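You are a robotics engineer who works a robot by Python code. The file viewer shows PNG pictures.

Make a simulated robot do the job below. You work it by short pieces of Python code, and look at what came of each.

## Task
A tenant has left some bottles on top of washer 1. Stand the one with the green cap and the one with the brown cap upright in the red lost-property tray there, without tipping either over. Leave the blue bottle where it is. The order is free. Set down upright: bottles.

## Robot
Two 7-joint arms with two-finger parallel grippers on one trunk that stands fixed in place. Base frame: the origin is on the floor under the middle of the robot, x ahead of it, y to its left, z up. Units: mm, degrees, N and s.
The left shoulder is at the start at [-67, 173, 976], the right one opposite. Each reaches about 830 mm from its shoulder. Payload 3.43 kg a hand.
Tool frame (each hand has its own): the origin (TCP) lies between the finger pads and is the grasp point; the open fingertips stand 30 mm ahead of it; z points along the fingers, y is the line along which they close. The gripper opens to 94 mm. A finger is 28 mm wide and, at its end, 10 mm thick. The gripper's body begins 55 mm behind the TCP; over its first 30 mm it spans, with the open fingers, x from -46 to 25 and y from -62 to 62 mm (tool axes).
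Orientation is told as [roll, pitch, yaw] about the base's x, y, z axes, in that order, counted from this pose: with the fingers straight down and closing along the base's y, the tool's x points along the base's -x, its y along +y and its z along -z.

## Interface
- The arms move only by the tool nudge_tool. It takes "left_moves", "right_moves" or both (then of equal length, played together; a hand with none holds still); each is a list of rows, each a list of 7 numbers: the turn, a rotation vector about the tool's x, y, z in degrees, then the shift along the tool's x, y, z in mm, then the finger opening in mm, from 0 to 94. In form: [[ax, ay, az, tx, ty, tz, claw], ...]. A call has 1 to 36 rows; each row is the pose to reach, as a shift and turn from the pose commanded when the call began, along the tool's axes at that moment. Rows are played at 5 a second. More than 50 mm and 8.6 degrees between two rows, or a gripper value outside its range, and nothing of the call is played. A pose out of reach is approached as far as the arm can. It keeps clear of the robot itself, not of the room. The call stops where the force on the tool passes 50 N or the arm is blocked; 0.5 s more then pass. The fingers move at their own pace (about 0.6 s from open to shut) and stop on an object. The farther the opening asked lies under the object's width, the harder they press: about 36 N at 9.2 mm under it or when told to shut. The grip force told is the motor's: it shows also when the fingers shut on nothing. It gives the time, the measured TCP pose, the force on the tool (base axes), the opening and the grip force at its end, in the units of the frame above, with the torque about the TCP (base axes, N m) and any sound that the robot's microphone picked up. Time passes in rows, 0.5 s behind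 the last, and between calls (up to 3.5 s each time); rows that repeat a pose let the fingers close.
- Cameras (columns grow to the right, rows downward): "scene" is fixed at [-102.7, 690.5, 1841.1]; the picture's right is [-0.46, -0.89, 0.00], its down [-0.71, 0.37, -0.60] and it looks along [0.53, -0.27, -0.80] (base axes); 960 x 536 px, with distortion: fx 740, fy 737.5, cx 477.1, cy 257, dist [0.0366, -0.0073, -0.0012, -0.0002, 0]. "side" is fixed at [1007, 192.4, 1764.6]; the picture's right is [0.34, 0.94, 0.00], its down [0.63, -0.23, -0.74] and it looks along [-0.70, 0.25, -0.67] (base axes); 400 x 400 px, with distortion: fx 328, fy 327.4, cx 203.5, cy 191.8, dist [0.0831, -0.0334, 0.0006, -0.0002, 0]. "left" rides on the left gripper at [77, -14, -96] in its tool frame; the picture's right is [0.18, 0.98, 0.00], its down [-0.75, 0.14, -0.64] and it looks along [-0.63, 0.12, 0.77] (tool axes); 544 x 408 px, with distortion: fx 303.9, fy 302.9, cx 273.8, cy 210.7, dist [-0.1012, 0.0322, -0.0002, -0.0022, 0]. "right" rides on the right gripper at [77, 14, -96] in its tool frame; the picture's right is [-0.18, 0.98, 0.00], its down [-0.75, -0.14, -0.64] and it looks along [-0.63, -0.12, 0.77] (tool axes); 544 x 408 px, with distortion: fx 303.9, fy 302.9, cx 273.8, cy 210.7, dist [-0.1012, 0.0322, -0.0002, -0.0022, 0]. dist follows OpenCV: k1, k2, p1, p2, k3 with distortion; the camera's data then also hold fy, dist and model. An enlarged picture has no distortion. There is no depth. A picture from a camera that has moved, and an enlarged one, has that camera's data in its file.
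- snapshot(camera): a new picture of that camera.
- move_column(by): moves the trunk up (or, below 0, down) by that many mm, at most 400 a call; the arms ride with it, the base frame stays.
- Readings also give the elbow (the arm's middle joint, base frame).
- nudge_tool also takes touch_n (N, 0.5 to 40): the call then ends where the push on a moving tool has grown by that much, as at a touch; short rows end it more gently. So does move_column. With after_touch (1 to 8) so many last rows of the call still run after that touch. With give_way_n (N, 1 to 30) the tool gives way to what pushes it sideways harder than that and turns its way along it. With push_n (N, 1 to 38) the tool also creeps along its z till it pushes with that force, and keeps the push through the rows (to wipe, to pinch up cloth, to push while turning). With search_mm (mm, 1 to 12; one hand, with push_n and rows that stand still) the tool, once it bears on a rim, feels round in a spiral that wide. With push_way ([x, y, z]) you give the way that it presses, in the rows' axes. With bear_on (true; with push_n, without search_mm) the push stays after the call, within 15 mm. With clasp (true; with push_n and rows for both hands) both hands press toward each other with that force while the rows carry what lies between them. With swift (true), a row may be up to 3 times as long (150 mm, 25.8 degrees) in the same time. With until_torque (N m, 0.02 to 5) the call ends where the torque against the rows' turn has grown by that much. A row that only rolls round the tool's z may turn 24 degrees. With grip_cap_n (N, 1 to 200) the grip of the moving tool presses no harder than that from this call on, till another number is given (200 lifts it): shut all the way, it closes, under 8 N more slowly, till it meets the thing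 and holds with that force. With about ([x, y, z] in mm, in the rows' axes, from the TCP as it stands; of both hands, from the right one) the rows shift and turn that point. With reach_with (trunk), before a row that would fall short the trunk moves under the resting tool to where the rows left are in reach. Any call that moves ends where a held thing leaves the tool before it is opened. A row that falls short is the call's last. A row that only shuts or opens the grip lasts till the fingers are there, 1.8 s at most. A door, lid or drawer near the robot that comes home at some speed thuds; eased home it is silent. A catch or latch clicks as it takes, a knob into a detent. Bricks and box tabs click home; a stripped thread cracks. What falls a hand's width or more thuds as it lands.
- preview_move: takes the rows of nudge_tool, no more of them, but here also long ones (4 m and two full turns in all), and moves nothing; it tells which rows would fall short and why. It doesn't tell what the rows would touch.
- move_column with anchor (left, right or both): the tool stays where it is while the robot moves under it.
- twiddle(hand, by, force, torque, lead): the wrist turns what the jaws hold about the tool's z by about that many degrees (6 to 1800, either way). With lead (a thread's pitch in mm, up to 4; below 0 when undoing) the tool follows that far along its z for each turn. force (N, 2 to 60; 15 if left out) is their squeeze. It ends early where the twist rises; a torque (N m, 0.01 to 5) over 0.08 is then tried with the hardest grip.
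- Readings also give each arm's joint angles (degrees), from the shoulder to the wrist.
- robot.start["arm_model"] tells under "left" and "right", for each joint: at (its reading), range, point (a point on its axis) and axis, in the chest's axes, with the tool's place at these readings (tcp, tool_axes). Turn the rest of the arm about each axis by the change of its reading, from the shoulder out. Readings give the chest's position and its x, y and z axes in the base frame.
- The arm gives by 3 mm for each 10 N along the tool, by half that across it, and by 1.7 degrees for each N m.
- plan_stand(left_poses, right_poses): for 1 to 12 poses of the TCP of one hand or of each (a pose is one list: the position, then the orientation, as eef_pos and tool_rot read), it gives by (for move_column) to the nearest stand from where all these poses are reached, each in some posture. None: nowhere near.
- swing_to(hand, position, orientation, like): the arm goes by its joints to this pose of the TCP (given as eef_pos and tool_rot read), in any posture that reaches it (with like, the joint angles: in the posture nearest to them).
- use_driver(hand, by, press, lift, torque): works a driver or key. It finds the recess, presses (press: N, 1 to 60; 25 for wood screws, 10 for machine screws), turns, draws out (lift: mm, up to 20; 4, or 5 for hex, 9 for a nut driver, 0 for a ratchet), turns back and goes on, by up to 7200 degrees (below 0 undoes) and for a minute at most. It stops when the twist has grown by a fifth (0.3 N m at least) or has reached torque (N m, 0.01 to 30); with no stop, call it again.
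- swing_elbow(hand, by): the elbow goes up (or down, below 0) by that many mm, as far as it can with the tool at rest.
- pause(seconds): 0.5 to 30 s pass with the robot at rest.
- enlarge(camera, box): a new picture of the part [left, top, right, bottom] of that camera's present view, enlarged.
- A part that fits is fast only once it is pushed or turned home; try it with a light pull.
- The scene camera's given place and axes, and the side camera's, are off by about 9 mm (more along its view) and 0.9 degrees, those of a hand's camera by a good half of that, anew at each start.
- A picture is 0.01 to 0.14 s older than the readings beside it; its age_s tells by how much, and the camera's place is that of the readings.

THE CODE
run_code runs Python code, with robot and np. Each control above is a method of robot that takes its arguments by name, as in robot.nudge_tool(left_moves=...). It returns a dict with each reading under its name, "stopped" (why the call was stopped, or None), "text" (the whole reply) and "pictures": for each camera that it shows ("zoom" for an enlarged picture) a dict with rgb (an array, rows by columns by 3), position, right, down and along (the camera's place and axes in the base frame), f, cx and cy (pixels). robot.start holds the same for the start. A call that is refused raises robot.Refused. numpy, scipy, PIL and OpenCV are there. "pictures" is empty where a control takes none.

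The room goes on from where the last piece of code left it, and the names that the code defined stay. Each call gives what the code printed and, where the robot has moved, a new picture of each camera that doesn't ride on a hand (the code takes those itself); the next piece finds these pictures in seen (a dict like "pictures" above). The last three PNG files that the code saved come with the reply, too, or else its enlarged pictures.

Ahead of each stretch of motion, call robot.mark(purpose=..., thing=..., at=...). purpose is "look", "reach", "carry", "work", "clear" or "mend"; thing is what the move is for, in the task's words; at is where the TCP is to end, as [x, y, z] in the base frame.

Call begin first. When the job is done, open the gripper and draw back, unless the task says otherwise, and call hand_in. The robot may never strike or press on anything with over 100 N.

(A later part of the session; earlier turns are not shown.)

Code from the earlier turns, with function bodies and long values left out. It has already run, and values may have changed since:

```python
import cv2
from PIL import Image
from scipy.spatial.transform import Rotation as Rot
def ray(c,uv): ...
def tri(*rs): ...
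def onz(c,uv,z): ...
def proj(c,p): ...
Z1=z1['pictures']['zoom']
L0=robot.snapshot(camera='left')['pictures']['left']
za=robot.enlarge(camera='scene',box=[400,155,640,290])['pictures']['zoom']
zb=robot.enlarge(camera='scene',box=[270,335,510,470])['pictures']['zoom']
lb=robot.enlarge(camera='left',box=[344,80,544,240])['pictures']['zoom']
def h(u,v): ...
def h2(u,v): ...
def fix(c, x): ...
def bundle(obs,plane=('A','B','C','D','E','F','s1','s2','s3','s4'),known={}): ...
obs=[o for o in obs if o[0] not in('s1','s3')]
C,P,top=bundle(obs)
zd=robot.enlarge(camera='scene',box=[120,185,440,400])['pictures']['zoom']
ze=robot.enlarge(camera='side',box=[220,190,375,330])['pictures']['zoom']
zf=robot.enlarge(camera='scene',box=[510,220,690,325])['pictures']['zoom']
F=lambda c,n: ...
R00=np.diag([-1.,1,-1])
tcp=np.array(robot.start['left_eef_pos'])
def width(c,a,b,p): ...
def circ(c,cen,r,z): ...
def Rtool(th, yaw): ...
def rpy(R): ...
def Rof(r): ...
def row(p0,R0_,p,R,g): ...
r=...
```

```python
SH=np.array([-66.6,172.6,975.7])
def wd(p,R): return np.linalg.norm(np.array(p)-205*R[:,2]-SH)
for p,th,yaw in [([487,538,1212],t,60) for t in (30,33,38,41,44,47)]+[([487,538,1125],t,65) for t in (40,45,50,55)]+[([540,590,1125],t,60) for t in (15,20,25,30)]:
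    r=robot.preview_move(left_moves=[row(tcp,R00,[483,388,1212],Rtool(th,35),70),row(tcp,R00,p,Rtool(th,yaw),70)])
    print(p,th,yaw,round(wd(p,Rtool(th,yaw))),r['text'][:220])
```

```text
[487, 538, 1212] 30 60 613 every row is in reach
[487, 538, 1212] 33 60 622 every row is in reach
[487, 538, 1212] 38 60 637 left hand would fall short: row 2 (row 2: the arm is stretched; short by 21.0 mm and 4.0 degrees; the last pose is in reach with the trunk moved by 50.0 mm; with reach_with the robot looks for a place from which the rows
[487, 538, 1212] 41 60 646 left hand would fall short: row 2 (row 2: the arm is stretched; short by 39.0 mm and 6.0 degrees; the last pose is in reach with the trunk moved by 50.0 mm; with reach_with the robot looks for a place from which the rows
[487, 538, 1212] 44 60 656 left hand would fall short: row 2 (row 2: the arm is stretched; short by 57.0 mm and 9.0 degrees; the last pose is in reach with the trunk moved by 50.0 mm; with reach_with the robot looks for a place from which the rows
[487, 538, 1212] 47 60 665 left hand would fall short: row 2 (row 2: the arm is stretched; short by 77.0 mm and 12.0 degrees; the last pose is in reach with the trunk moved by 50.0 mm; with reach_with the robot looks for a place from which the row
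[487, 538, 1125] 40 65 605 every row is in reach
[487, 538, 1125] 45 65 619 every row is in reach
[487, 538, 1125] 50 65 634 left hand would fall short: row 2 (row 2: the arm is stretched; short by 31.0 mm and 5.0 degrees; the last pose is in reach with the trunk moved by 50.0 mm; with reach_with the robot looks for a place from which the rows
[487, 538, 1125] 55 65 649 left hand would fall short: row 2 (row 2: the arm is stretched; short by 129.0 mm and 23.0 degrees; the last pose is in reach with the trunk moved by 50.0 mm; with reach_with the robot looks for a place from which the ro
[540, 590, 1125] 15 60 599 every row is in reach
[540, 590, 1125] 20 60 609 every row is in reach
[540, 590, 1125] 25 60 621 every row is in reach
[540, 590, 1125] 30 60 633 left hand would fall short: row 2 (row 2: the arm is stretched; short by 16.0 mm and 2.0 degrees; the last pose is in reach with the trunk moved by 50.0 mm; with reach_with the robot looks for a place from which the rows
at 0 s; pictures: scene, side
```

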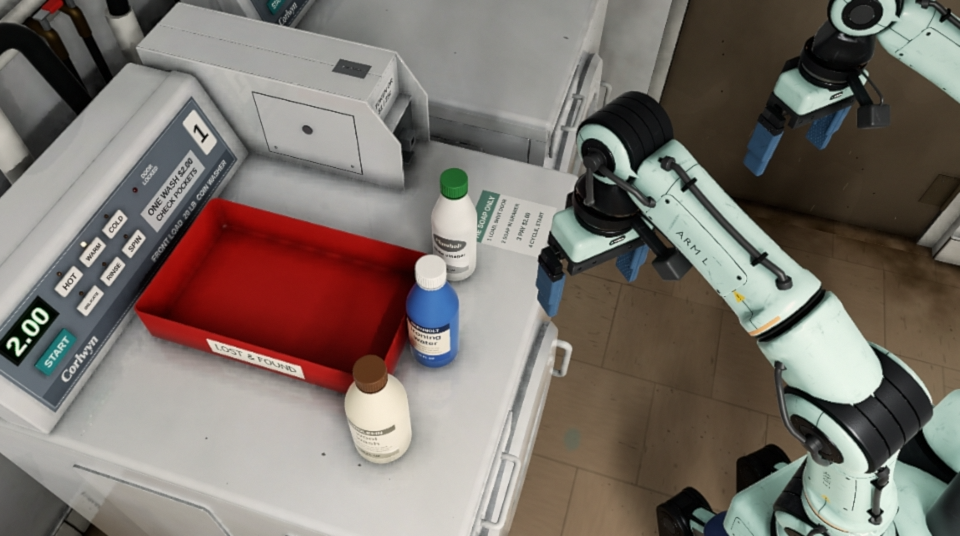

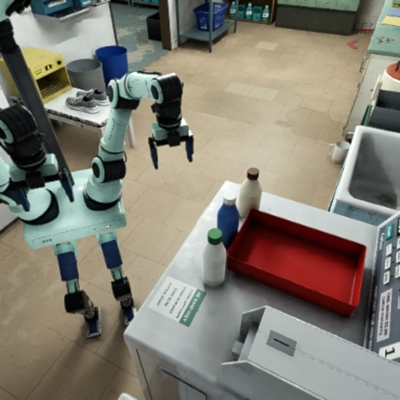

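```python
zg=robot.enlarge(camera='scene',box=[500,90,720,325])['pictures']['zoom']
zh=robot.enlarge(camera='scene',box=[730,0,900,180])['pictures']['zoom']
zi=robot.enlarge(camera='side',box=[110,65,220,175])['pictures']['zoom']
def box(x0,x1,y0,y1,z0,z1,n=7):
    g=np.array(np.meshgrid(np.linspace(x0,x1,n),np.linspace(y0,y1,2*n),np.linspace(z0,z1,n))).reshape(3,-1).T
    e=(np.isclose(g[:,0],x0)|np.isclose(g[:,0],x1)).astype(int)+(np.isclose(g[:,1],y0)|np.isclose(g[:,1],y1))+(np.isclose(g[:,2],z0)|np.isclose(g[:,2],z1))
    return g[e>=1],g[e>=2]
def cyl(r,z0,z1,n=4):
    t=np.linspace(0,2*np.pi,30);g=np.array([[r*np.cos(a),r*np.sin(a),z] for z in np.linspace(z0,z1,n) for a in t]);return g,g
def handpts(gap,side=1):
    Mc=np.array([[0.18*side,0.98,0],[-0.75,0.14*side,-0.64],[-0.63,0.12*side,0.77]]).T
    cam=tuple(b@Mc.T+[77,-14*side,-96] for b in box(-16,16,-16,16,-32,2,5))
    parts=[box(-46,25,-62,62,-85,-55),box(-44,28,-56,56,-105,-85),cyl(42,-140,-105),cyl(42,-205,-140),cam,box(30,100,-14*side-10,-14*side+10,-128,-112),
      box(-16,16,gap/2,gap/2+22,-70,5,5),box(-16,16,-gap/2-22,-gap/2,-70,5,5),box(-14,14,gap/2,gap/2+10,5,30,4),box(-14,14,-gap/2-10,-gap/2,5,30,4)]
    return parts
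for nm,z,cn,hand,sc in (('a',zg,'scene','left',1),('b',zh,'scene','right',1),('c',zi,'side','left',2)):
    im=cv2.resize(z['rgb'],None,fx=sc,fy=sc,interpolation=cv2.INTER_CUBIC);c=F(z,cn)
    im=(255*(im/255.)**0.7).astype(np.uint8)
    for a,b in handpts(94,1 if hand=='left' else -1):
        for q in b:
            cv2.circle(im,tuple((sc*proj(c,np.array(robot.start[hand+'_eef_pos'])+R00@q)).round().astype(int).tolist()),1,(255,0,255),-1)
    Image.fromarray(im).save(nm+'.png')
```

```text
at 0 s; pictures: a.png, b.png, c.png
```

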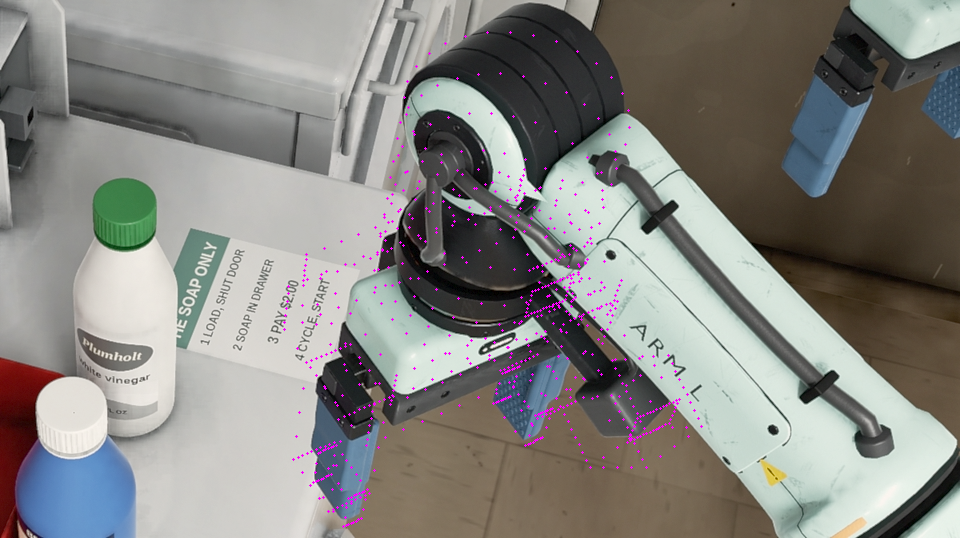

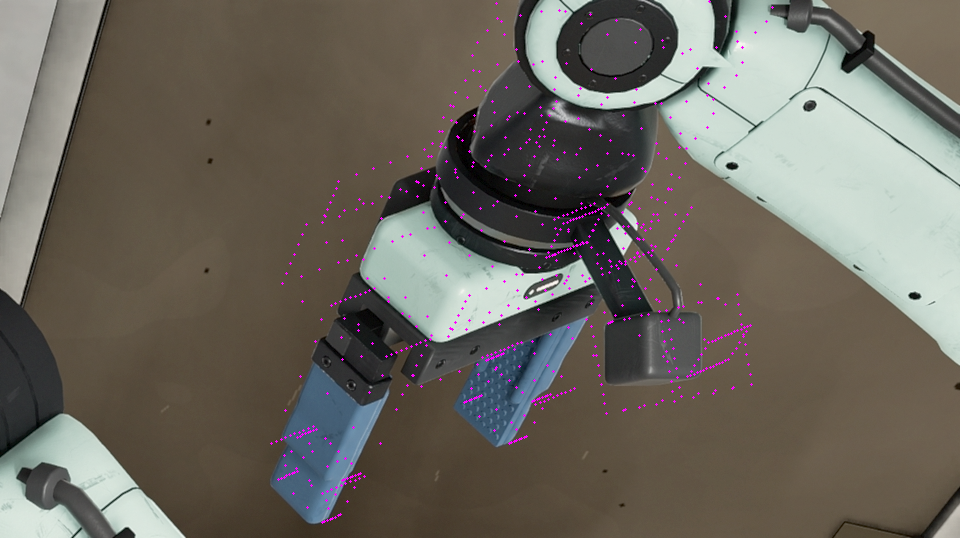

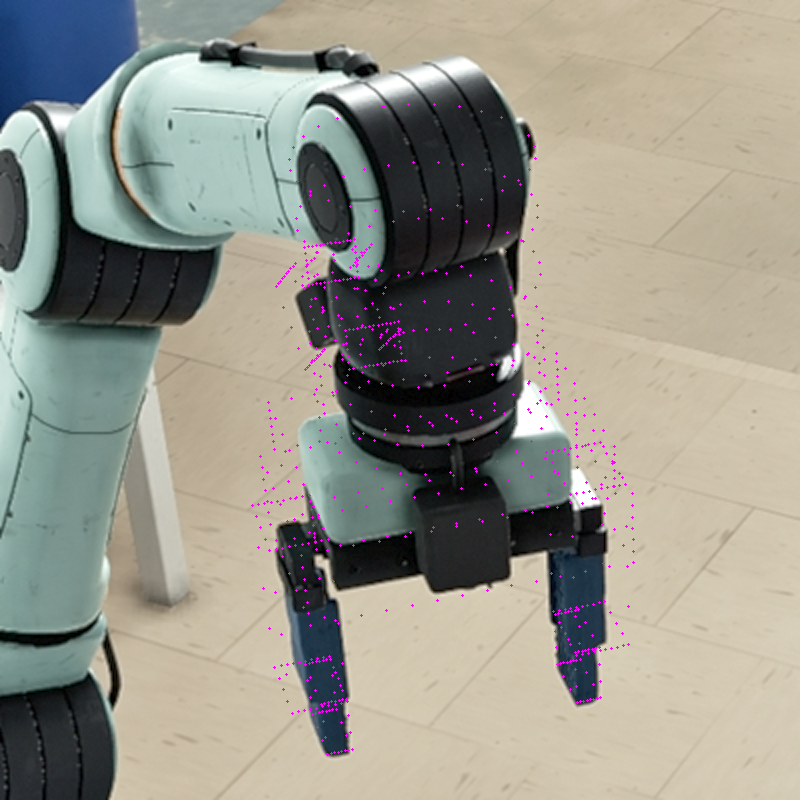

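```python
def handcloud(gap):
    Mc=np.array([[0.18,0.98,0],[-0.75,0.14,-0.64],[-0.63,0.12,0.77]]).T
    cam=box(-16,16,-16,16,-30,2,5)[0]@Mc.T+[77,-14,-96]
    return np.vstack([box(-25,25,-52,52,-105,-55)[0],box(-46,-25,-18,18,-100,-60,4)[0],cyl(42,-140,-105)[0],cyl(45,-245,-140,8)[0],cam,box(30,90,-24,-4,-128,-108,5)[0],
      box(-16,16,gap/2,gap/2+16,-70,5,5)[0],box(-16,16,-gap/2-16,-gap/2,-70,5,5)[0],box(-14,14,gap/2,gap/2+10,5,30,4)[0],box(-14,14,-gap/2-10,-gap/2,5,30,4)[0]])
RB={'green':32,'blue':35,'brown':37}
def bdist(pts,p,rb):
    prof=np.array([[0,0],[19,0],[19,-25],[rb,-68],[rb,-200]],float)
    q=np.c_[np.hypot(pts[:,0]-p[0],pts[:,1]-p[1]),pts[:,2]-p[2]]
    d=np.full(len(q),1e9)
    for a,b in zip(prof[:-1],prof[1:]):
        t=np.clip((q-a)@(b-a)/((b-a)@(b-a)),0,1);d=np.minimum(d,np.linalg.norm(q-a-t[:,None]*(b-a),axis=1))
    ins=(q[:,1]<0)&(q[:,0]<np.interp(-q[:,1],[0,25,68,200],[19,19,rb,rb]))
    return np.where(ins,-d,d).min()
FL,FR,BL,BR=map(np.array,([329.3,591.3],[477,443.7],[575.9,837.3],[724.8,690]))
T0=(FL+FR)/2;U=((BL+BR)/2-T0);print(np.linalg.norm(U),np.linalg.norm(FL-FR));U/=np.linalg.norm(U);V=np.array([-U[1],U[0]])
def grasp(ptop,th,yaw,a=5,b=15):
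    R=Rtool(th,yaw);return np.array(ptop,float)-[0,0,10.5]-a*R[:,0]-b*R[:,2],R
H=handcloud(66)
for n,vs,yaws in (('green',(-45,-50),range(50,85,5)),('brown',(40,45),range(5,45,5))):
    out=[]
    for th in range(15,50,5):
      for yaw in yaws:
        for u in (60,70,80,95,110,130,150):
          for v in vs:
            xy=T0+u*U+v*V;p,R=grasp([*xy,P[n][2]+3],th,yaw)
            w=wd(p+[0,0,85],R);wl=wd(p,R)
            if w>612: continue
            out.append((round(bdist(H@R.T+p,P['blue'],35),1),th,yaw,u,v,round(w),round(wl)))
    out.sort(reverse=True);print(n);[print(o) for o in out[:14]]
```

```text
348.85192059095783 208.8086444570722
green
(np.float64(33.6), 15, 80, 70, -50, 610, 575)
(np.float64(32.5), 15, 60, 130, -50, 608, 573)
(np.float64(32.2), 15, 75, 80, -50, 603, 568)
(np.float64(31.1), 15, 70, 95, -50, 602, 567)
(np.float64(30.8), 20, 55, 130, -45, 612, 574)
(np.float64(30.7), 30, 50, 95, -50, 609, 567)
(np.float64(30.5), 30, 50, 95, -45, 608, 565)
(np.float64(29.8), 15, 60, 130, -45, 607, 572)
(np.float64(29.7), 15, 80, 60, -50, 602, 567)
(np.float64(29.2), 15, 80, 70, -45, 608, 573)
(np.float64(28.7), 25, 55, 110, -50, 611, 572)
(np.float64(28.1), 25, 50, 110, -50, 605, 565)
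(np.float64(27.9), 15, 75, 80, -45, 601, 566)
(np.float64(27.8), 25, 50, 110, -45, 604, 563)
brown
(np.float64(65.6), 15, 10, 130, 45, 605, 571)
(np.float64(65.5), 15, 15, 150, 45, 612, 579)
(np.float64(62.2), 20, 5, 110, 45, 611, 575)
(np.float64(61.6), 15, 5, 110, 45, 599, 565)
(np.float64(61.5), 15, 10, 130, 40, 604, 570)
(np.float64(61.2), 15, 15, 150, 40, 611, 578)
(np.float64(58.4), 20, 5, 110, 40, 610, 574)
(np.float64(58.3), 15, 5, 110, 40, 598, 564)
(np.float64(55.6), 20, 15, 130, 45, 607, 571)
(np.float64(55.2), 15, 15, 130, 45, 594, 560)
(np.float64(54.1), 20, 10, 110, 45, 600, 563)
(np.float64(54.1), 15, 10, 110, 45, 587, 552)
(np.float64(53.0), 15, 20, 150, 45, 603, 569)
(np.float64(52.7), 25, 5, 95, 45, 611, 573)
at 0 s; pictures: none, as the robot has not moved
```

```python
from scipy.interpolate import BSpline
cmd={'q':np.r_[tcp,90,0,94.]}   # x y z slope yaw gap, as commanded
def path(q0,ctrl,n,k=2):
    Q=np.vstack([q0,ctrl]).astype(float);k=min(k,len(Q)-1)
    kn=np.r_[np.zeros(k),np.linspace(0,1,len(Q)-k+1),np.ones(k)]
    s=np.linspace(0,1,800);X=BSpline(kn,Q,k)(s)
    d=np.diff(X,axis=0);L=np.r_[0,np.cumsum(np.sqrt((d[:,:3]**2).sum(1)+9*(d[:,3:5]**2).sum(1)+1e-9))]
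    t=np.arange(1,n+1)/n;e=(1-np.cos(np.pi*t))/2
    return np.array([np.interp(e*L[-1],L,X[:,j]) for j in range(6)]).T
def rows_of(Q,q0=None):
    q0=cmd['q'] if q0 is None else q0
    return [[float(v) for v in row(q0[:3],Rtool(*q0[3:5]),q[:3],Rtool(*q[3:5]),min(94,max(0,q[5])))] for q in Q]
where={n:P[n].copy() for n in RB}
def check(Q,q0,wh=None):
    wh=wh or where;A=np.vstack([q0,Q])
    D=np.vstack([np.linspace(a,b,4) for a,b in zip(A[:-1],A[1:])])
    cl={n:round(min(bdist(handcloud(max(q[5],36))@Rtool(*q[3:5]).T+q[:3],wh[n],RB[n]) for q in D)) for n in wh}
    st=np.linalg.norm(np.diff(A[:,:3],axis=0),axis=1).max()
    an=max(np.degrees(Rot.from_matrix(Rtool(*a[3:5]).T@Rtool(*b[3:5])).magnitude()) for a,b in zip(A[:-1],A[1:]))
    print('clear',cl,'step',round(st,1),round(an,1),'reach',round(max(wd(q[:3],Rtool(*q[3:5])) for q in Q)))
def go(Q,**kw):
    r=robot.nudge_tool(left_moves=rows_of(Q),**kw)
    if not r['stopped']: cmd['q']=np.array(Q[-1],float)
    print('stopped:',r['stopped'],'| aim',np.round(Q[-1],1))
    print('\n'.join(l for l in r['text'].split('\n') if not l.startswith('right')))
    return r
def G(ptop,yaw,gap,back=0,up=0,th=30):
    p,R=grasp(ptop,th,yaw);return np.r_[p-back*R[:,2]+[0,0,up],th,yaw,gap]
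gT=np.r_[T0+112*U-47*V,P['green'][2]+3];bT=np.r_[T0+80*U+44*V,P['brown'][2]+3]
print(gT,bT)
Q1=path(cmd['q'],[G(P['green'],32,76,back=135,th=42)*[1,1,0,1,1,1]+[0,0,1190,0,0,0],G(P['green'],40,70,back=60)],16)
check(Q1,cmd['q']);print(Q1.round())
print(robot.preview_move(left_moves=rows_of(Q1))['text'])
key=[Q1[7],Q1[-1],G(P['green'],40,70),G(P['green'],40,30,up=92),G(np.r_[T0+80*U-47*V,gT[2]],47,30,up=88),G(gT,54,30,up=30),G(gT,54,30),G(gT,54,66,back=60,up=50),G(P['brown'],40,70,back=70,up=60),G(P['brown'],35,70,back=60),G(P['brown'],35,70),G(P['brown'],35,30,up=92),G(bT,22,30,up=88),G(bT,22,30),G(bT,22,66,back=120)]
print(robot.preview_move(left_moves=rows_of(key))['text'])
for q in key: print(q.round(),end=' ');check([q],q,{'blue':P['blue']})
```

```text
[ 515.67754445  563.22255177 1123.49662833] [ 428.7923986   605.12686457 1113.9367783 ]
clear {'green': 35, 'blue': 76, 'brown': 182} step 21.3 7.2 reach 556
[[ 235.  360. 1200.   89.    0.   94.]
 [ 241.  359. 1200.   88.    2.   93.]
 [ 251.  358. 1199.   85.    3.   92.]
 [ 265.  356. 1198.   81.    6.   91.]
 [ 281.  355. 1197.   76.    9.   89.]
 [ 300.  353. 1195.   71.   13.   87.]
 [ 320.  351. 1192.   65.   16.   85.]
 [ 341.  350. 1189.   59.   20.   82.]
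 [ 362.  349. 1185.   53.   24.   80.]
 [ 382.  349. 1180.   48.   28.   78.]
 [ 400.  349. 1175.   43.   32.   76.]
 [ 416.  350. 1169.   38.   35.   74.]
 [ 429.  352. 1163.   35.   37.   72.]
 [ 438.  354. 1157.   32.   39.   71.]
 [ 443.  356. 1153.   30.   40.   70.]
 [ 445.  356. 1152.   30.   40.   70.]]
every row is in reach
every row is in reach
[ 341.  350. 1189.   59.   20.   82.] clear {'blue': 82} step 0.0 0.0 reach 517
[ 445.  356. 1152.   30.   40.   70.] clear {'blue': 82} step 0.0 0.0 reach 473
[ 485.  390. 1122.   30.   40.   70.] clear {'blue': 75} step 0.0 0.0 reach 495
[ 485.  390. 1214.   30.   40.   30.] clear {'blue': 122} step 0.0 0.0 reach 547
[ 486.  533. 1213.   30.   47.   30.] clear {'blue': 65} step 0.0 0.0 reach 595
[ 510.  555. 1155.   30.   54.   30.] clear {'blue': 51} step 0.0 0.0 reach 599
[ 510.  555. 1125.   30.   54.   30.] clear {'blue': 39} step 0.0 0.0 reach 585
[ 479.  513. 1205.   30.   54.   66.] clear {'blue': 76} step 0.0 0.0 reach 586
[ 229.  559. 1207.   30.   40.   70.] clear {'blue': 112} step 0.0 0.0 reach 460
[ 232.  569. 1142.   30.   35.   70.] clear {'blue': 93} step 0.0 0.0 reach 428
[ 275.  599. 1112.   30.   35.   70.] clear {'blue': 76} step 0.0 0.0 reach 448
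[ 275.  599. 1204.   30.   35.   30.] clear {'blue': 117} step 0.0 0.0 reach 503
[ 419.  601. 1203.   30.   22.   30.] clear {'blue': 69} step 0.0 0.0 reach 586
[ 419.  601. 1115.   30.   22.   30.] clear {'blue': 22} step 0.0 0.0 reach 541
[ 323.  562. 1175.   30.   22.   66.] clear {'blue': 39} step 0.0 0.0 reach 496
at 0 s; pictures: scene, side
```

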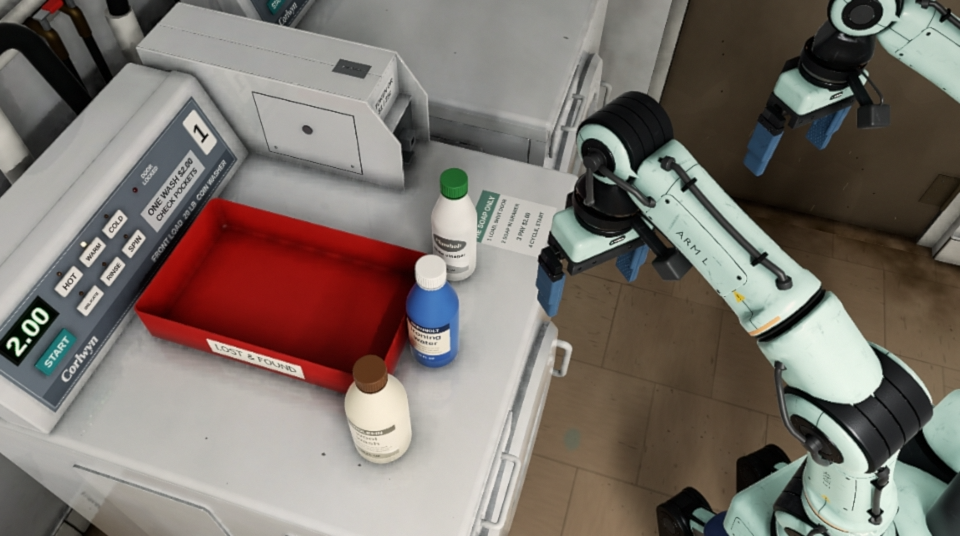

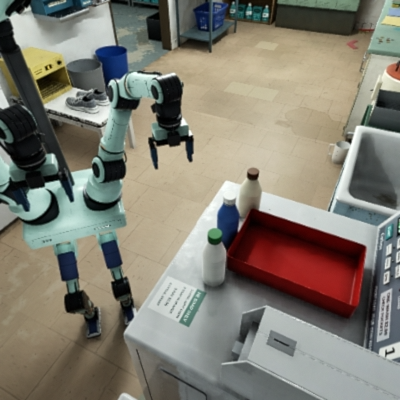

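```python
robot.mark(purpose='reach',thing='the bottle with the green cap',at=[round(float(v)) for v in G(P['green'],40,70)[:3]])
r1=go(Q1)
L1=robot.snapshot(camera='left')['pictures']['left']
def overlay(c,cn,names,sc=2,wh=None):
    wh=wh or where
    im=cv2.resize(c['rgb'],None,fx=sc,fy=sc,interpolation=cv2.INTER_CUBIC);cc=F(c,cn)
    for n in names:
        p=wh[n]
        for rr,zz in ((18.3,p[2]),(18.3,p[2]-21),(RB[n],p[2]-72)):
            cv2.polylines(im,[((circ(cc,p,rr,zz)+.5)*sc-.5).round().astype(np.int32)],True,(255,0,255),1)
    return Image.fromarray(im)
overlay(L1,'left',['green']).save('a.png')
```

```text
stopped: None | aim [ 445.2  356.3 1151.8   30.    40.    70. ]
t: 3.7
left_eef_pos: [445.0, 356.7, 1150.8]
left_tool_rot: [-0.2, -60.0, 39.9]
left_ft_force: [-0.1, 0.6, -0.1]
left_wrist_torque: [-0.02, -0.05, 0.03]
left_finger_gap: 71.0
left_finger_force: 0.1
left_joint angles: [23.4, -0.9, 31.5, 94.6, -79.6, 49.4, 76.8]
left_elbow: [12.6, 277.0, 1272.4]
left joints allow a turn about the tool's z of: [250.0, -90.0]
trunk travel left (down, up): [-255.0, 81.0]
chest position: [-96.2, -0.8, 980.5]
chest axes: [[0.987, 0.0, -0.1607], [0.0, 1.0, 0.0], [0.1607, 0.0, 0.987]]
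at 4 s; pictures: scene, side, a.png
```

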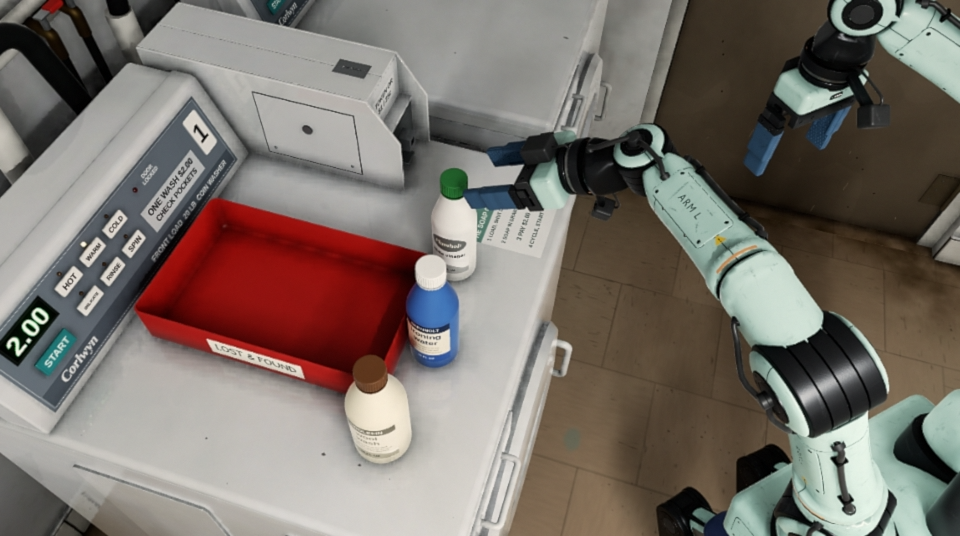

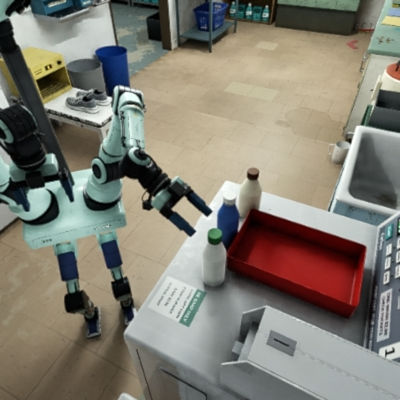

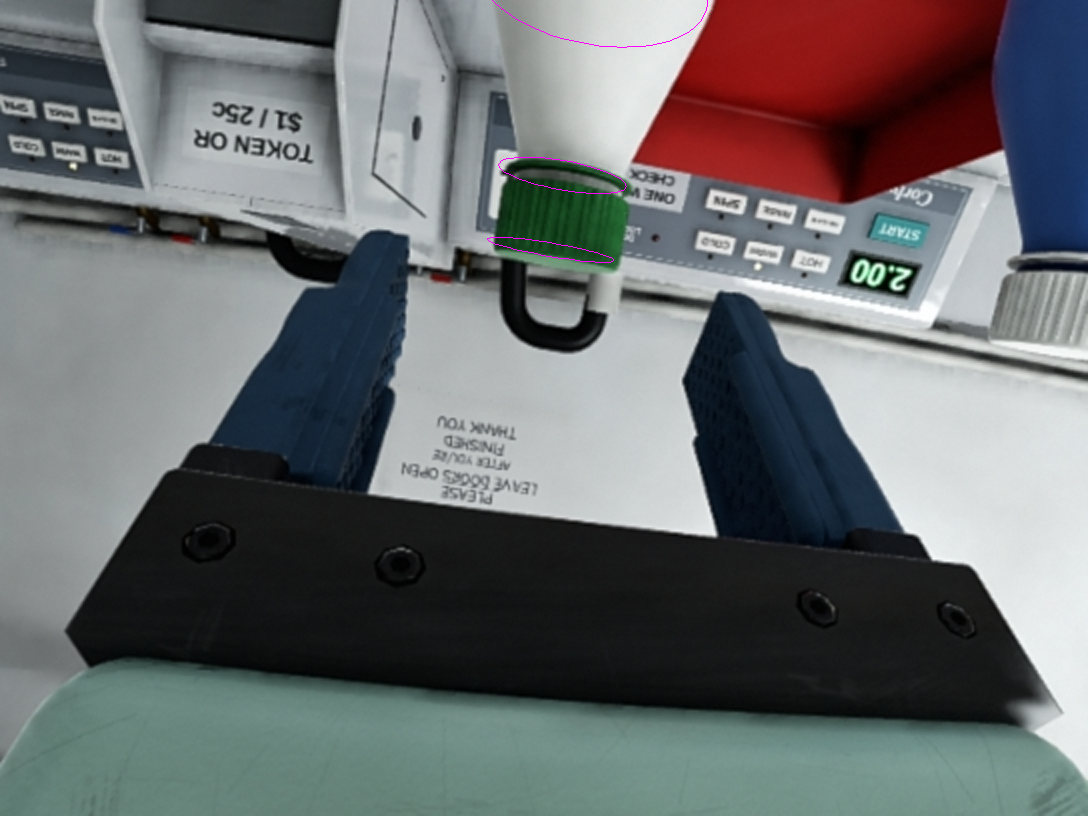

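```python
known={}
p1=np.array(r1['left_eef_pos']);R1=Rof(r1['left_tool_rot'])
extra=[('green','left',L1,h2(557,260))]
for n,t,uv,us in (('t1',(12.5,-47,29),(357,228),(629,319)),('t2',(12.5,47,29),(762,300),(262,484)),('t3',(-12.5,-47,29),(357,326),(558,228)),('t4',(-12.5,47,29),(723,380),None)):
    known[n]=(tcp+R00@t,np.array([1,.5,1]));extra.append((n,'left',L0,h2(*uv)))
    if us: extra.append((n,'scene',zf,us))
extra+=[('s3','scene',Z1,(134,468)),('s3','side',ze,h2(494,186))]
obs2=obs+extra
C,P,top=bundle(obs2,known=known)
where={n:P[n].copy() for n in RB}
lz=robot.enlarge(camera='left',box=[180,50,400,215])['pictures']['zoom']
overlay(lz,'left',['green']).save('a.png')
overlay(L1,'left',['green','blue']).save('b.png')
```

```text
cost 18.545215604747384 top 925.6008929792387 1.6497543107804145
scene [  0.03   1.04  -0.53   2.1    4.96 -11.73]
side [-0.05 -0.42 -0.19 -3.15 -3.78  4.54]
left [-0.46  0.06 -0.02 -1.88  4.99  0.37]
right [ 0.46 -0.1  -0.12  1.39 -4.01 -0.88]
A [608.2 285.4 925.6] [1.8 1.3 1.7]
B [587.2 263.6 925.6] [1.7 1.2 1.7]
C [518.3 195.  925.6] [1.7 1.3 1.7]
D [510.3 339.9 925.6] [1.4 1.1 1.7]
E [532.1 361.4 925.6] [1.5 1.2 1.7]
F [441.7 271.2 925.6] [1.3 1.1 1.6]
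blue [ 372.2  487.1 1122. ] [0.9 1.1 1. ]
brown [ 281.5  605.3 1112.5] [0.9 1.3 1. ]
fl [443.7  76.3   0. ] [3.7 3.5 1. ]
green [ 490.3  396.8 1122.4] [1.  1.  0.7]
s2 [295.5 682.5 925.5] [1.2 1.9 1.7]
s3 [385.4 809.  925.7] [1.5 2.5 1.7]
s4 [573.6 321.6 925.5] [1.6 1.2 1.7]
t1 [ 220.4  312.8 1171.4] [0.7 0.4 0.9]
t2 [ 220.3  407.  1171.6] [0.6 0.4 0.8]
t3 [ 246.7  312.9 1171.5] [0.7 0.4 0.8]
t4 [ 245.4  406.9 1171.2] [0.7 0.4 0.9]
at 4 s; pictures: a.png, b.png
```

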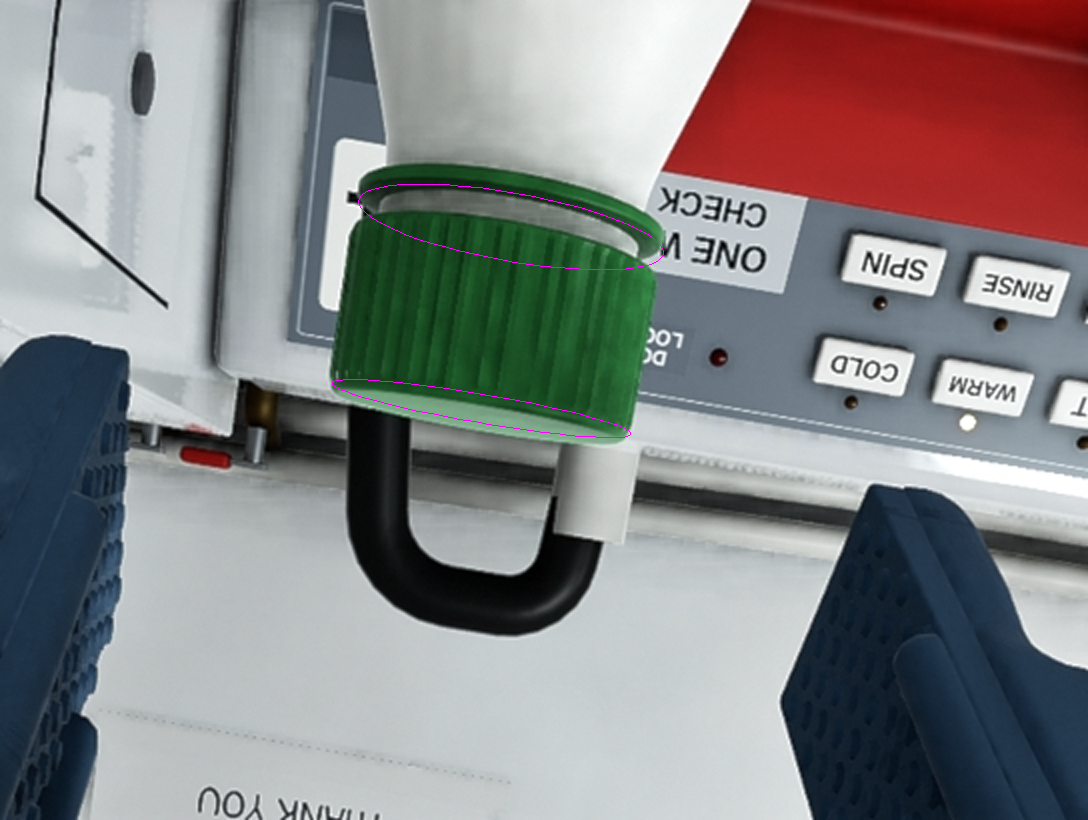

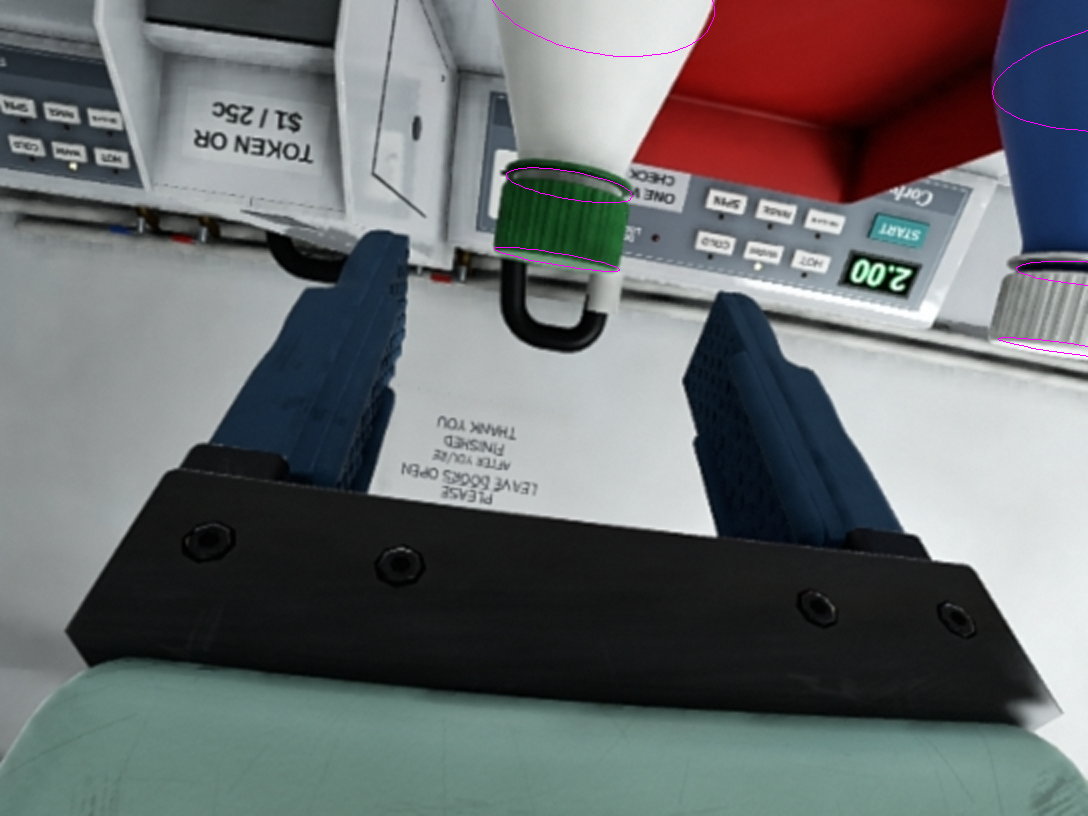

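```python
gq=G(P['green'],40,54)
Q2=path(cmd['q'],[gq],7)
check(Q2,cmd['q'])
Q2=np.vstack([Q2,np.r_[gq[:5],44],np.r_[gq[:5],0]])
r2=go(Q2)
L2=robot.snapshot(camera='left')['pictures']['left']
overlay(L2,'left',['green']).save('a.png')
overlay(robot.enlarge(camera='scene',box=[380,140,620,290])['pictures']['zoom'],'scene',['green'],1).save('b.png')
```

```text
clear {'green': 8, 'blue': 80, 'brown': 223} step 12.8 0.0 reach 494
stopped: None | aim [ 482.3  390.  1123.7   30.    40.     0. ]
t: 6.7
left_eef_pos: [482.0, 390.2, 1123.4]
left_tool_rot: [0.2, -60.0, 40.0]
left_ft_force: [1.2, 0.2, 0.2]
left_mean force: [0.09, -0.16, 0.47]
left_wrist_torque: [-0.01, 0.01, -0.02]
left_finger_gap: 36.5
left_finger_force: 35.7
left_joint angles: [24.6, 6.6, 29.4, 88.5, -83.4, 46.6, 76.6]
left_elbow: [49.1, 294.8, 1254.3]
left joints allow a turn about the tool's z of: [250.0, -90.0]
trunk travel left (down, up): [-255.0, 81.0]
chest position: [-96.1, -0.8, 980.5]
chest axes: [[0.987, 0.0, -0.1608], [0.0, 1.0, 0.0001], [0.1608, -0.0001, 0.987]]
at 7 s; pictures: scene, side, a.png, b.png
```

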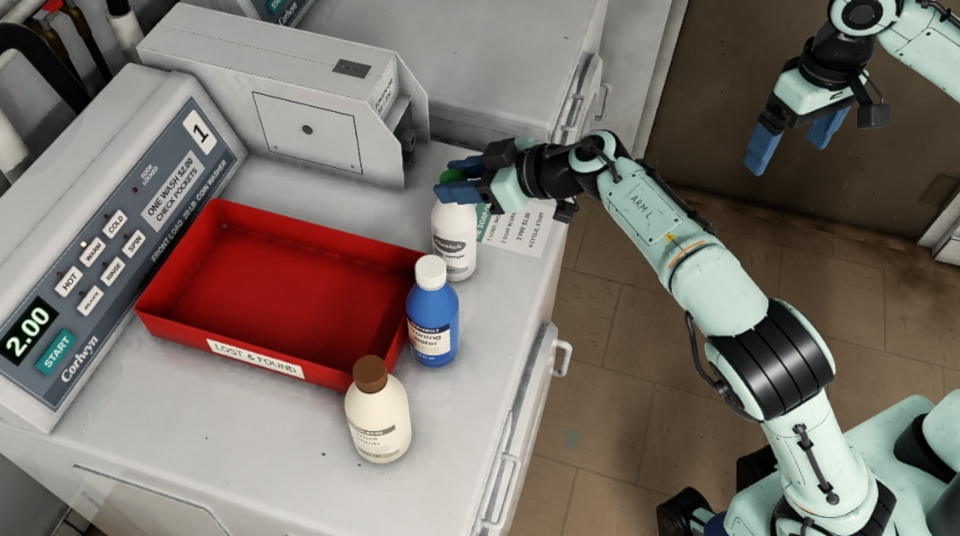

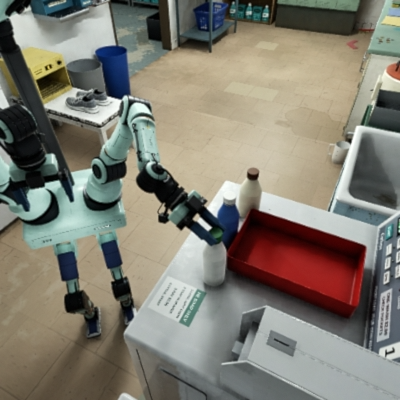

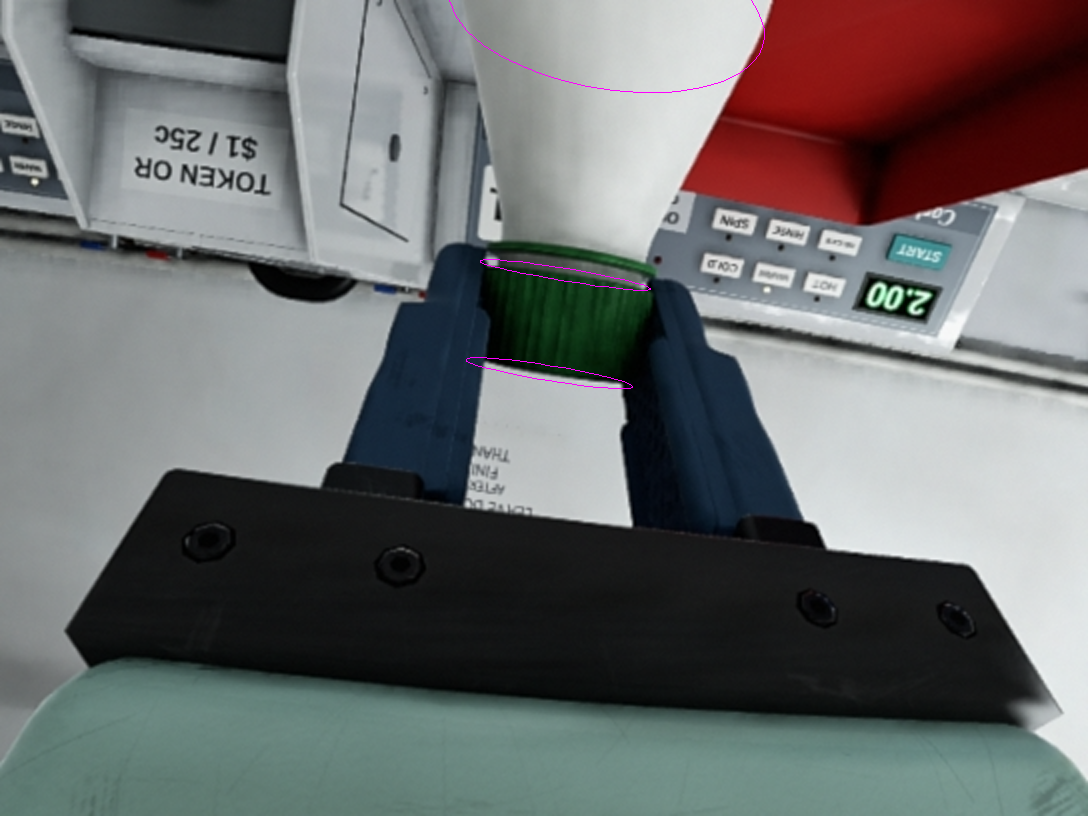

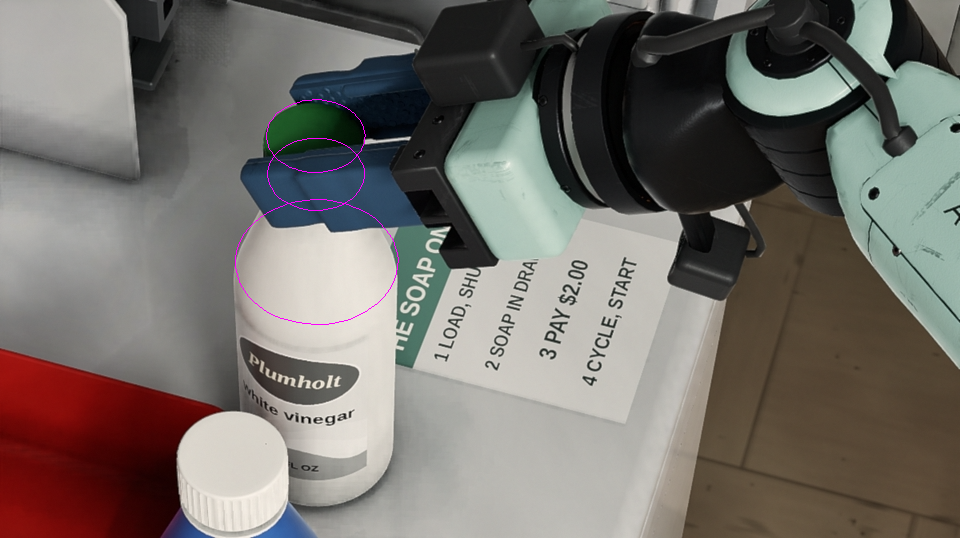

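```python
cs=[tri(ray(F(lb,'left'),h(517,520)),ray(F(ze,'side'),h2(166,133)))[0],tri(ray(F(L0,'left'),h2(600,487)),ray(F(ze,'side'),h2(40,378)))[0],
    tri(ray(F(zd,'scene'),(120,308)),ray(F(ze,'side'),h2(755,322)))[0],tri(ray(F(zd,'scene'),(312,34)),ray(F(ze,'side'),h2(705,634)))[0]]
print(np.round(cs,1));FL,FR,BL,BR=[c[:2] for c in cs];rim=np.mean([c[2] for c in cs])
T0=(FL+FR)/2;U=((BL+BR)/2-T0);TL=np.linalg.norm(U);U/=TL;V=np.array([-U[1],U[0]])
def held(q):
    R=Rtool(*q[3:5]);return q[:3]+5*R[:,0]+15*R[:,2]+[0,0,10.5]
def traycl(q,n):
    p=held(q);u,v=(p[:2]-T0)@U,(p[:2]-T0)@V;zb_=p[2]-(P[n][2]-top)
    a,b=abs(u-TL/2)-(TL/2+1),abs(v)-105
    d=np.hypot(max(a,0),max(b,0)) if max(a,b)>0 else -max(a,b)
    return np.hypot(max(d-2-RB[n],0),max(zb_-rim,0))
def check_carry(Q,n):
    A=np.vstack([cmd['q'],Q]);D=np.vstack([np.linspace(a,b,5) for a,b in zip(A[:-1],A[1:])])
    print('tray',np.round([traycl(q,n) for q in A]),'min',round(min(traycl(q,n) for q in D),1))
    print('bottles',{m:round(min(np.linalg.norm(held(q)[:2]-where[m][:2]) for q in D)-RB[n]-RB[m]) for m in where if m!=n})
    check(Q,cmd['q'],{m:where[m] for m in where if m!=n})
gT=np.r_[T0+110*U-46*V,P['green'][2]+3];print(gT)
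Q3=path(cmd['q'],[G(P['green'],40,0,up=45),G(P['green'],40,0,up=97),G((P['green']+gT)/2,44,0,up=96),G(gT,49,0,up=92),G(gT,53,0,up=40),G(gT,53,0,up=14)],24)
check_carry(Q3,'green');print(Q3.round())
print(robot.preview_move(left_moves=rows_of(Q3))['text'])
```

```text
[[327.4 591.3 994.2]
 [474.8 443.6 990.2]
 [574.1 836.1 994.8]
 [722.4 688.9 992.9]]
[ 511.6077975   562.24028534 1125.39459915]
tray [14. 14. 14. 14. 14. 14. 14. 14. 18. 25. 30. 30. 30. 30. 29. 29. 29. 26.
 25. 25. 25. 25. 25. 25. 25.] min 13.8
bottles {'blue': 62, 'brown': 165}
clear {'blue': 45, 'brown': 146} step 20.7 1.6 reach 614
[[ 482.  390. 1125.   30.   40.    0.]
 [ 482.  390. 1129.   30.   40.    0.]
 [ 482.  390. 1136.   30.   40.    0.]
 [ 482.  390. 1145.   30.   40.    0.]
 [ 482.  390. 1157.   30.   40.    0.]
 [ 482.  390. 1171.   30.   40.    0.]
 [ 482.  390. 1186.   30.   40.    0.]
 [ 482.  391. 1204.   30.   40.    0.]
 [ 484.  404. 1216.   30.   41.    0.]
 [ 487.  423. 1221.   30.   42.    0.]
 [ 490.  443. 1221.   30.   43.    0.]
 [ 492.  464. 1221.   30.   44.    0.]
 [ 495.  484. 1221.   30.   45.    0.]
 [ 498.  504. 1220.   30.   46.    0.]
 [ 501.  524. 1219.   30.   47.    0.]
 [ 503.  541. 1214.   30.   49.    0.]
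 [ 505.  552. 1202.   30.   50.    0.]
 [ 505.  554. 1187.   30.   51.    0.]
 [ 505.  554. 1174.   30.   52.    0.]
 [ 505.  554. 1162.   30.   53.    0.]
 [ 505.  554. 1153.   30.   53.    0.]
 [ 505.  554. 1146.   30.   53.    0.]
 [ 505.  554. 1142.   30.   53.    0.]
 [ 505.  554. 1141.   30.   53.    0.]]
every row is in reach
at 7 s; pictures: scene, side
```

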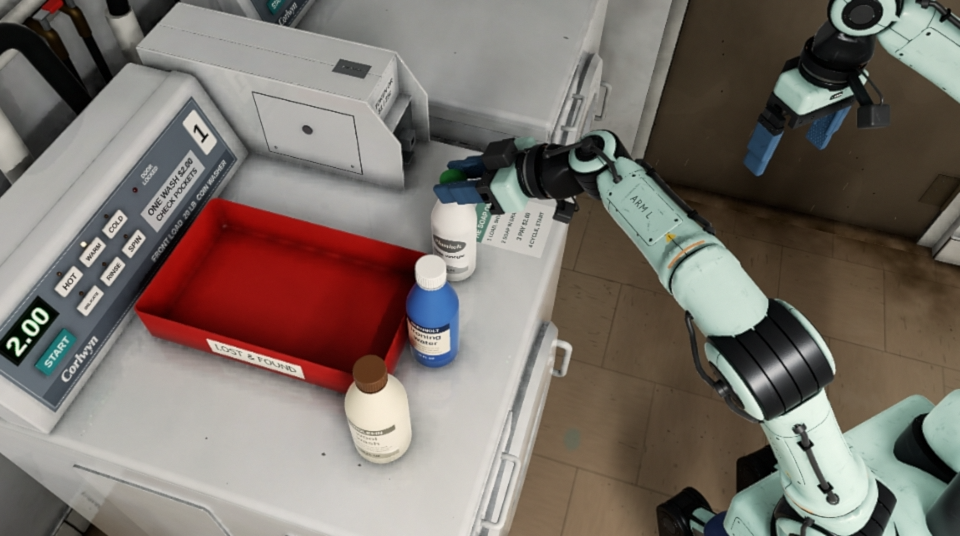

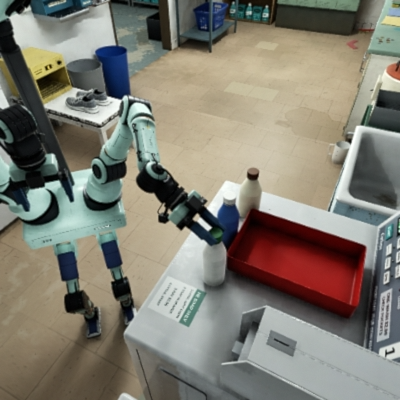

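```python
gT=np.r_[T0+100*U-48*V,P['green'][2]+3];print(gT)
Q3=path(cmd['q'],[G(P['green'],40,0,up=45),G(P['green'],40,0,up=95),G((P['green']+gT)/2,43,0,up=92),G(gT,46,0,up=88),G(gT,51,0,up=40),G(gT,53,0,up=14)],24)
check_carry(Q3,'green')
robot.mark(purpose='carry',thing='the bottle with the green cap',at=[round(float(v)) for v in G(gT,53,0)[:3]])
r3=go(Q3)
def meas(r):
    R=Rof(r['left_tool_rot']);return np.array(r['left_eef_pos'])+5*R[:,0]+15*R[:,2]+[0,0,10.5]
where['green']=meas(r3)
def ov2(c,cn,names,sc=1):
    im=np.array(overlay(c,cn,names,sc));cc=F(c,cn)
    for n in names:
        p=where[n];cv2.polylines(im,[((circ(cc,p,RB[n],p[2]-(P[n][2]-top)+2)+.5)*sc-.5).round().astype(np.int32)],True,(0,255,255),1)
    return Image.fromarray(im)
overlay(robot.snapshot(camera='left')['pictures']['left'],'left',['green']).save('a.png')
ov2(robot.enlarge(camera='scene',box=[200,150,560,400])['pictures']['zoom'],'scene',['green']).save('b.png')
ov2(robot.enlarge(camera='side',box=[190,160,330,300])['pictures']['zoom'],'side',['green'],2).save('c.png')
```

```text
[ 505.91429721  553.77954929 1125.39459915]
tray [14. 14. 14. 14. 14. 14. 14. 14. 16. 23. 27. 27. 26. 26. 25. 24. 25. 23.
 23. 23. 23. 23. 23. 23. 23.] min 13.8
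bottles {'blue': 59, 'brown': 161}
clear {'blue': 44, 'brown': 145} step 19.9 1.6 reach 602
stopped: None | aim [ 499.6  545.4 1140.7   30.    53.     0. ]
t: 11.8
left_eef_pos: [500.5, 545.3, 1140.8]
left_tool_rot: [0.2, -59.8, 52.9]
left_ft_force: [0.0, -0.3, -3.8]
left_wrist_torque: [-0.06, 0.03, -0.01]
left_finger_gap: 36.5
left_finger_force: 36.2
left_joint angles: [29.2, 21.2, 25.6, 56.1, -75.0, 50.7, 58.2]
left_elbow: [107.3, 327.8, 1205.8]
left joints allow a turn about the tool's z of: [230.0, -110.0]
trunk travel left (down, up): [-255.0, 81.0]
chest position: [-95.9, -0.5, 980.5]
chest axes: [[0.987, 0.0, -0.161], [0.0, 1.0, -0.0003], [0.161, 0.0003, 0.987]]
at 12 s; pictures: scene, side, a.png, b.png, c.png
```

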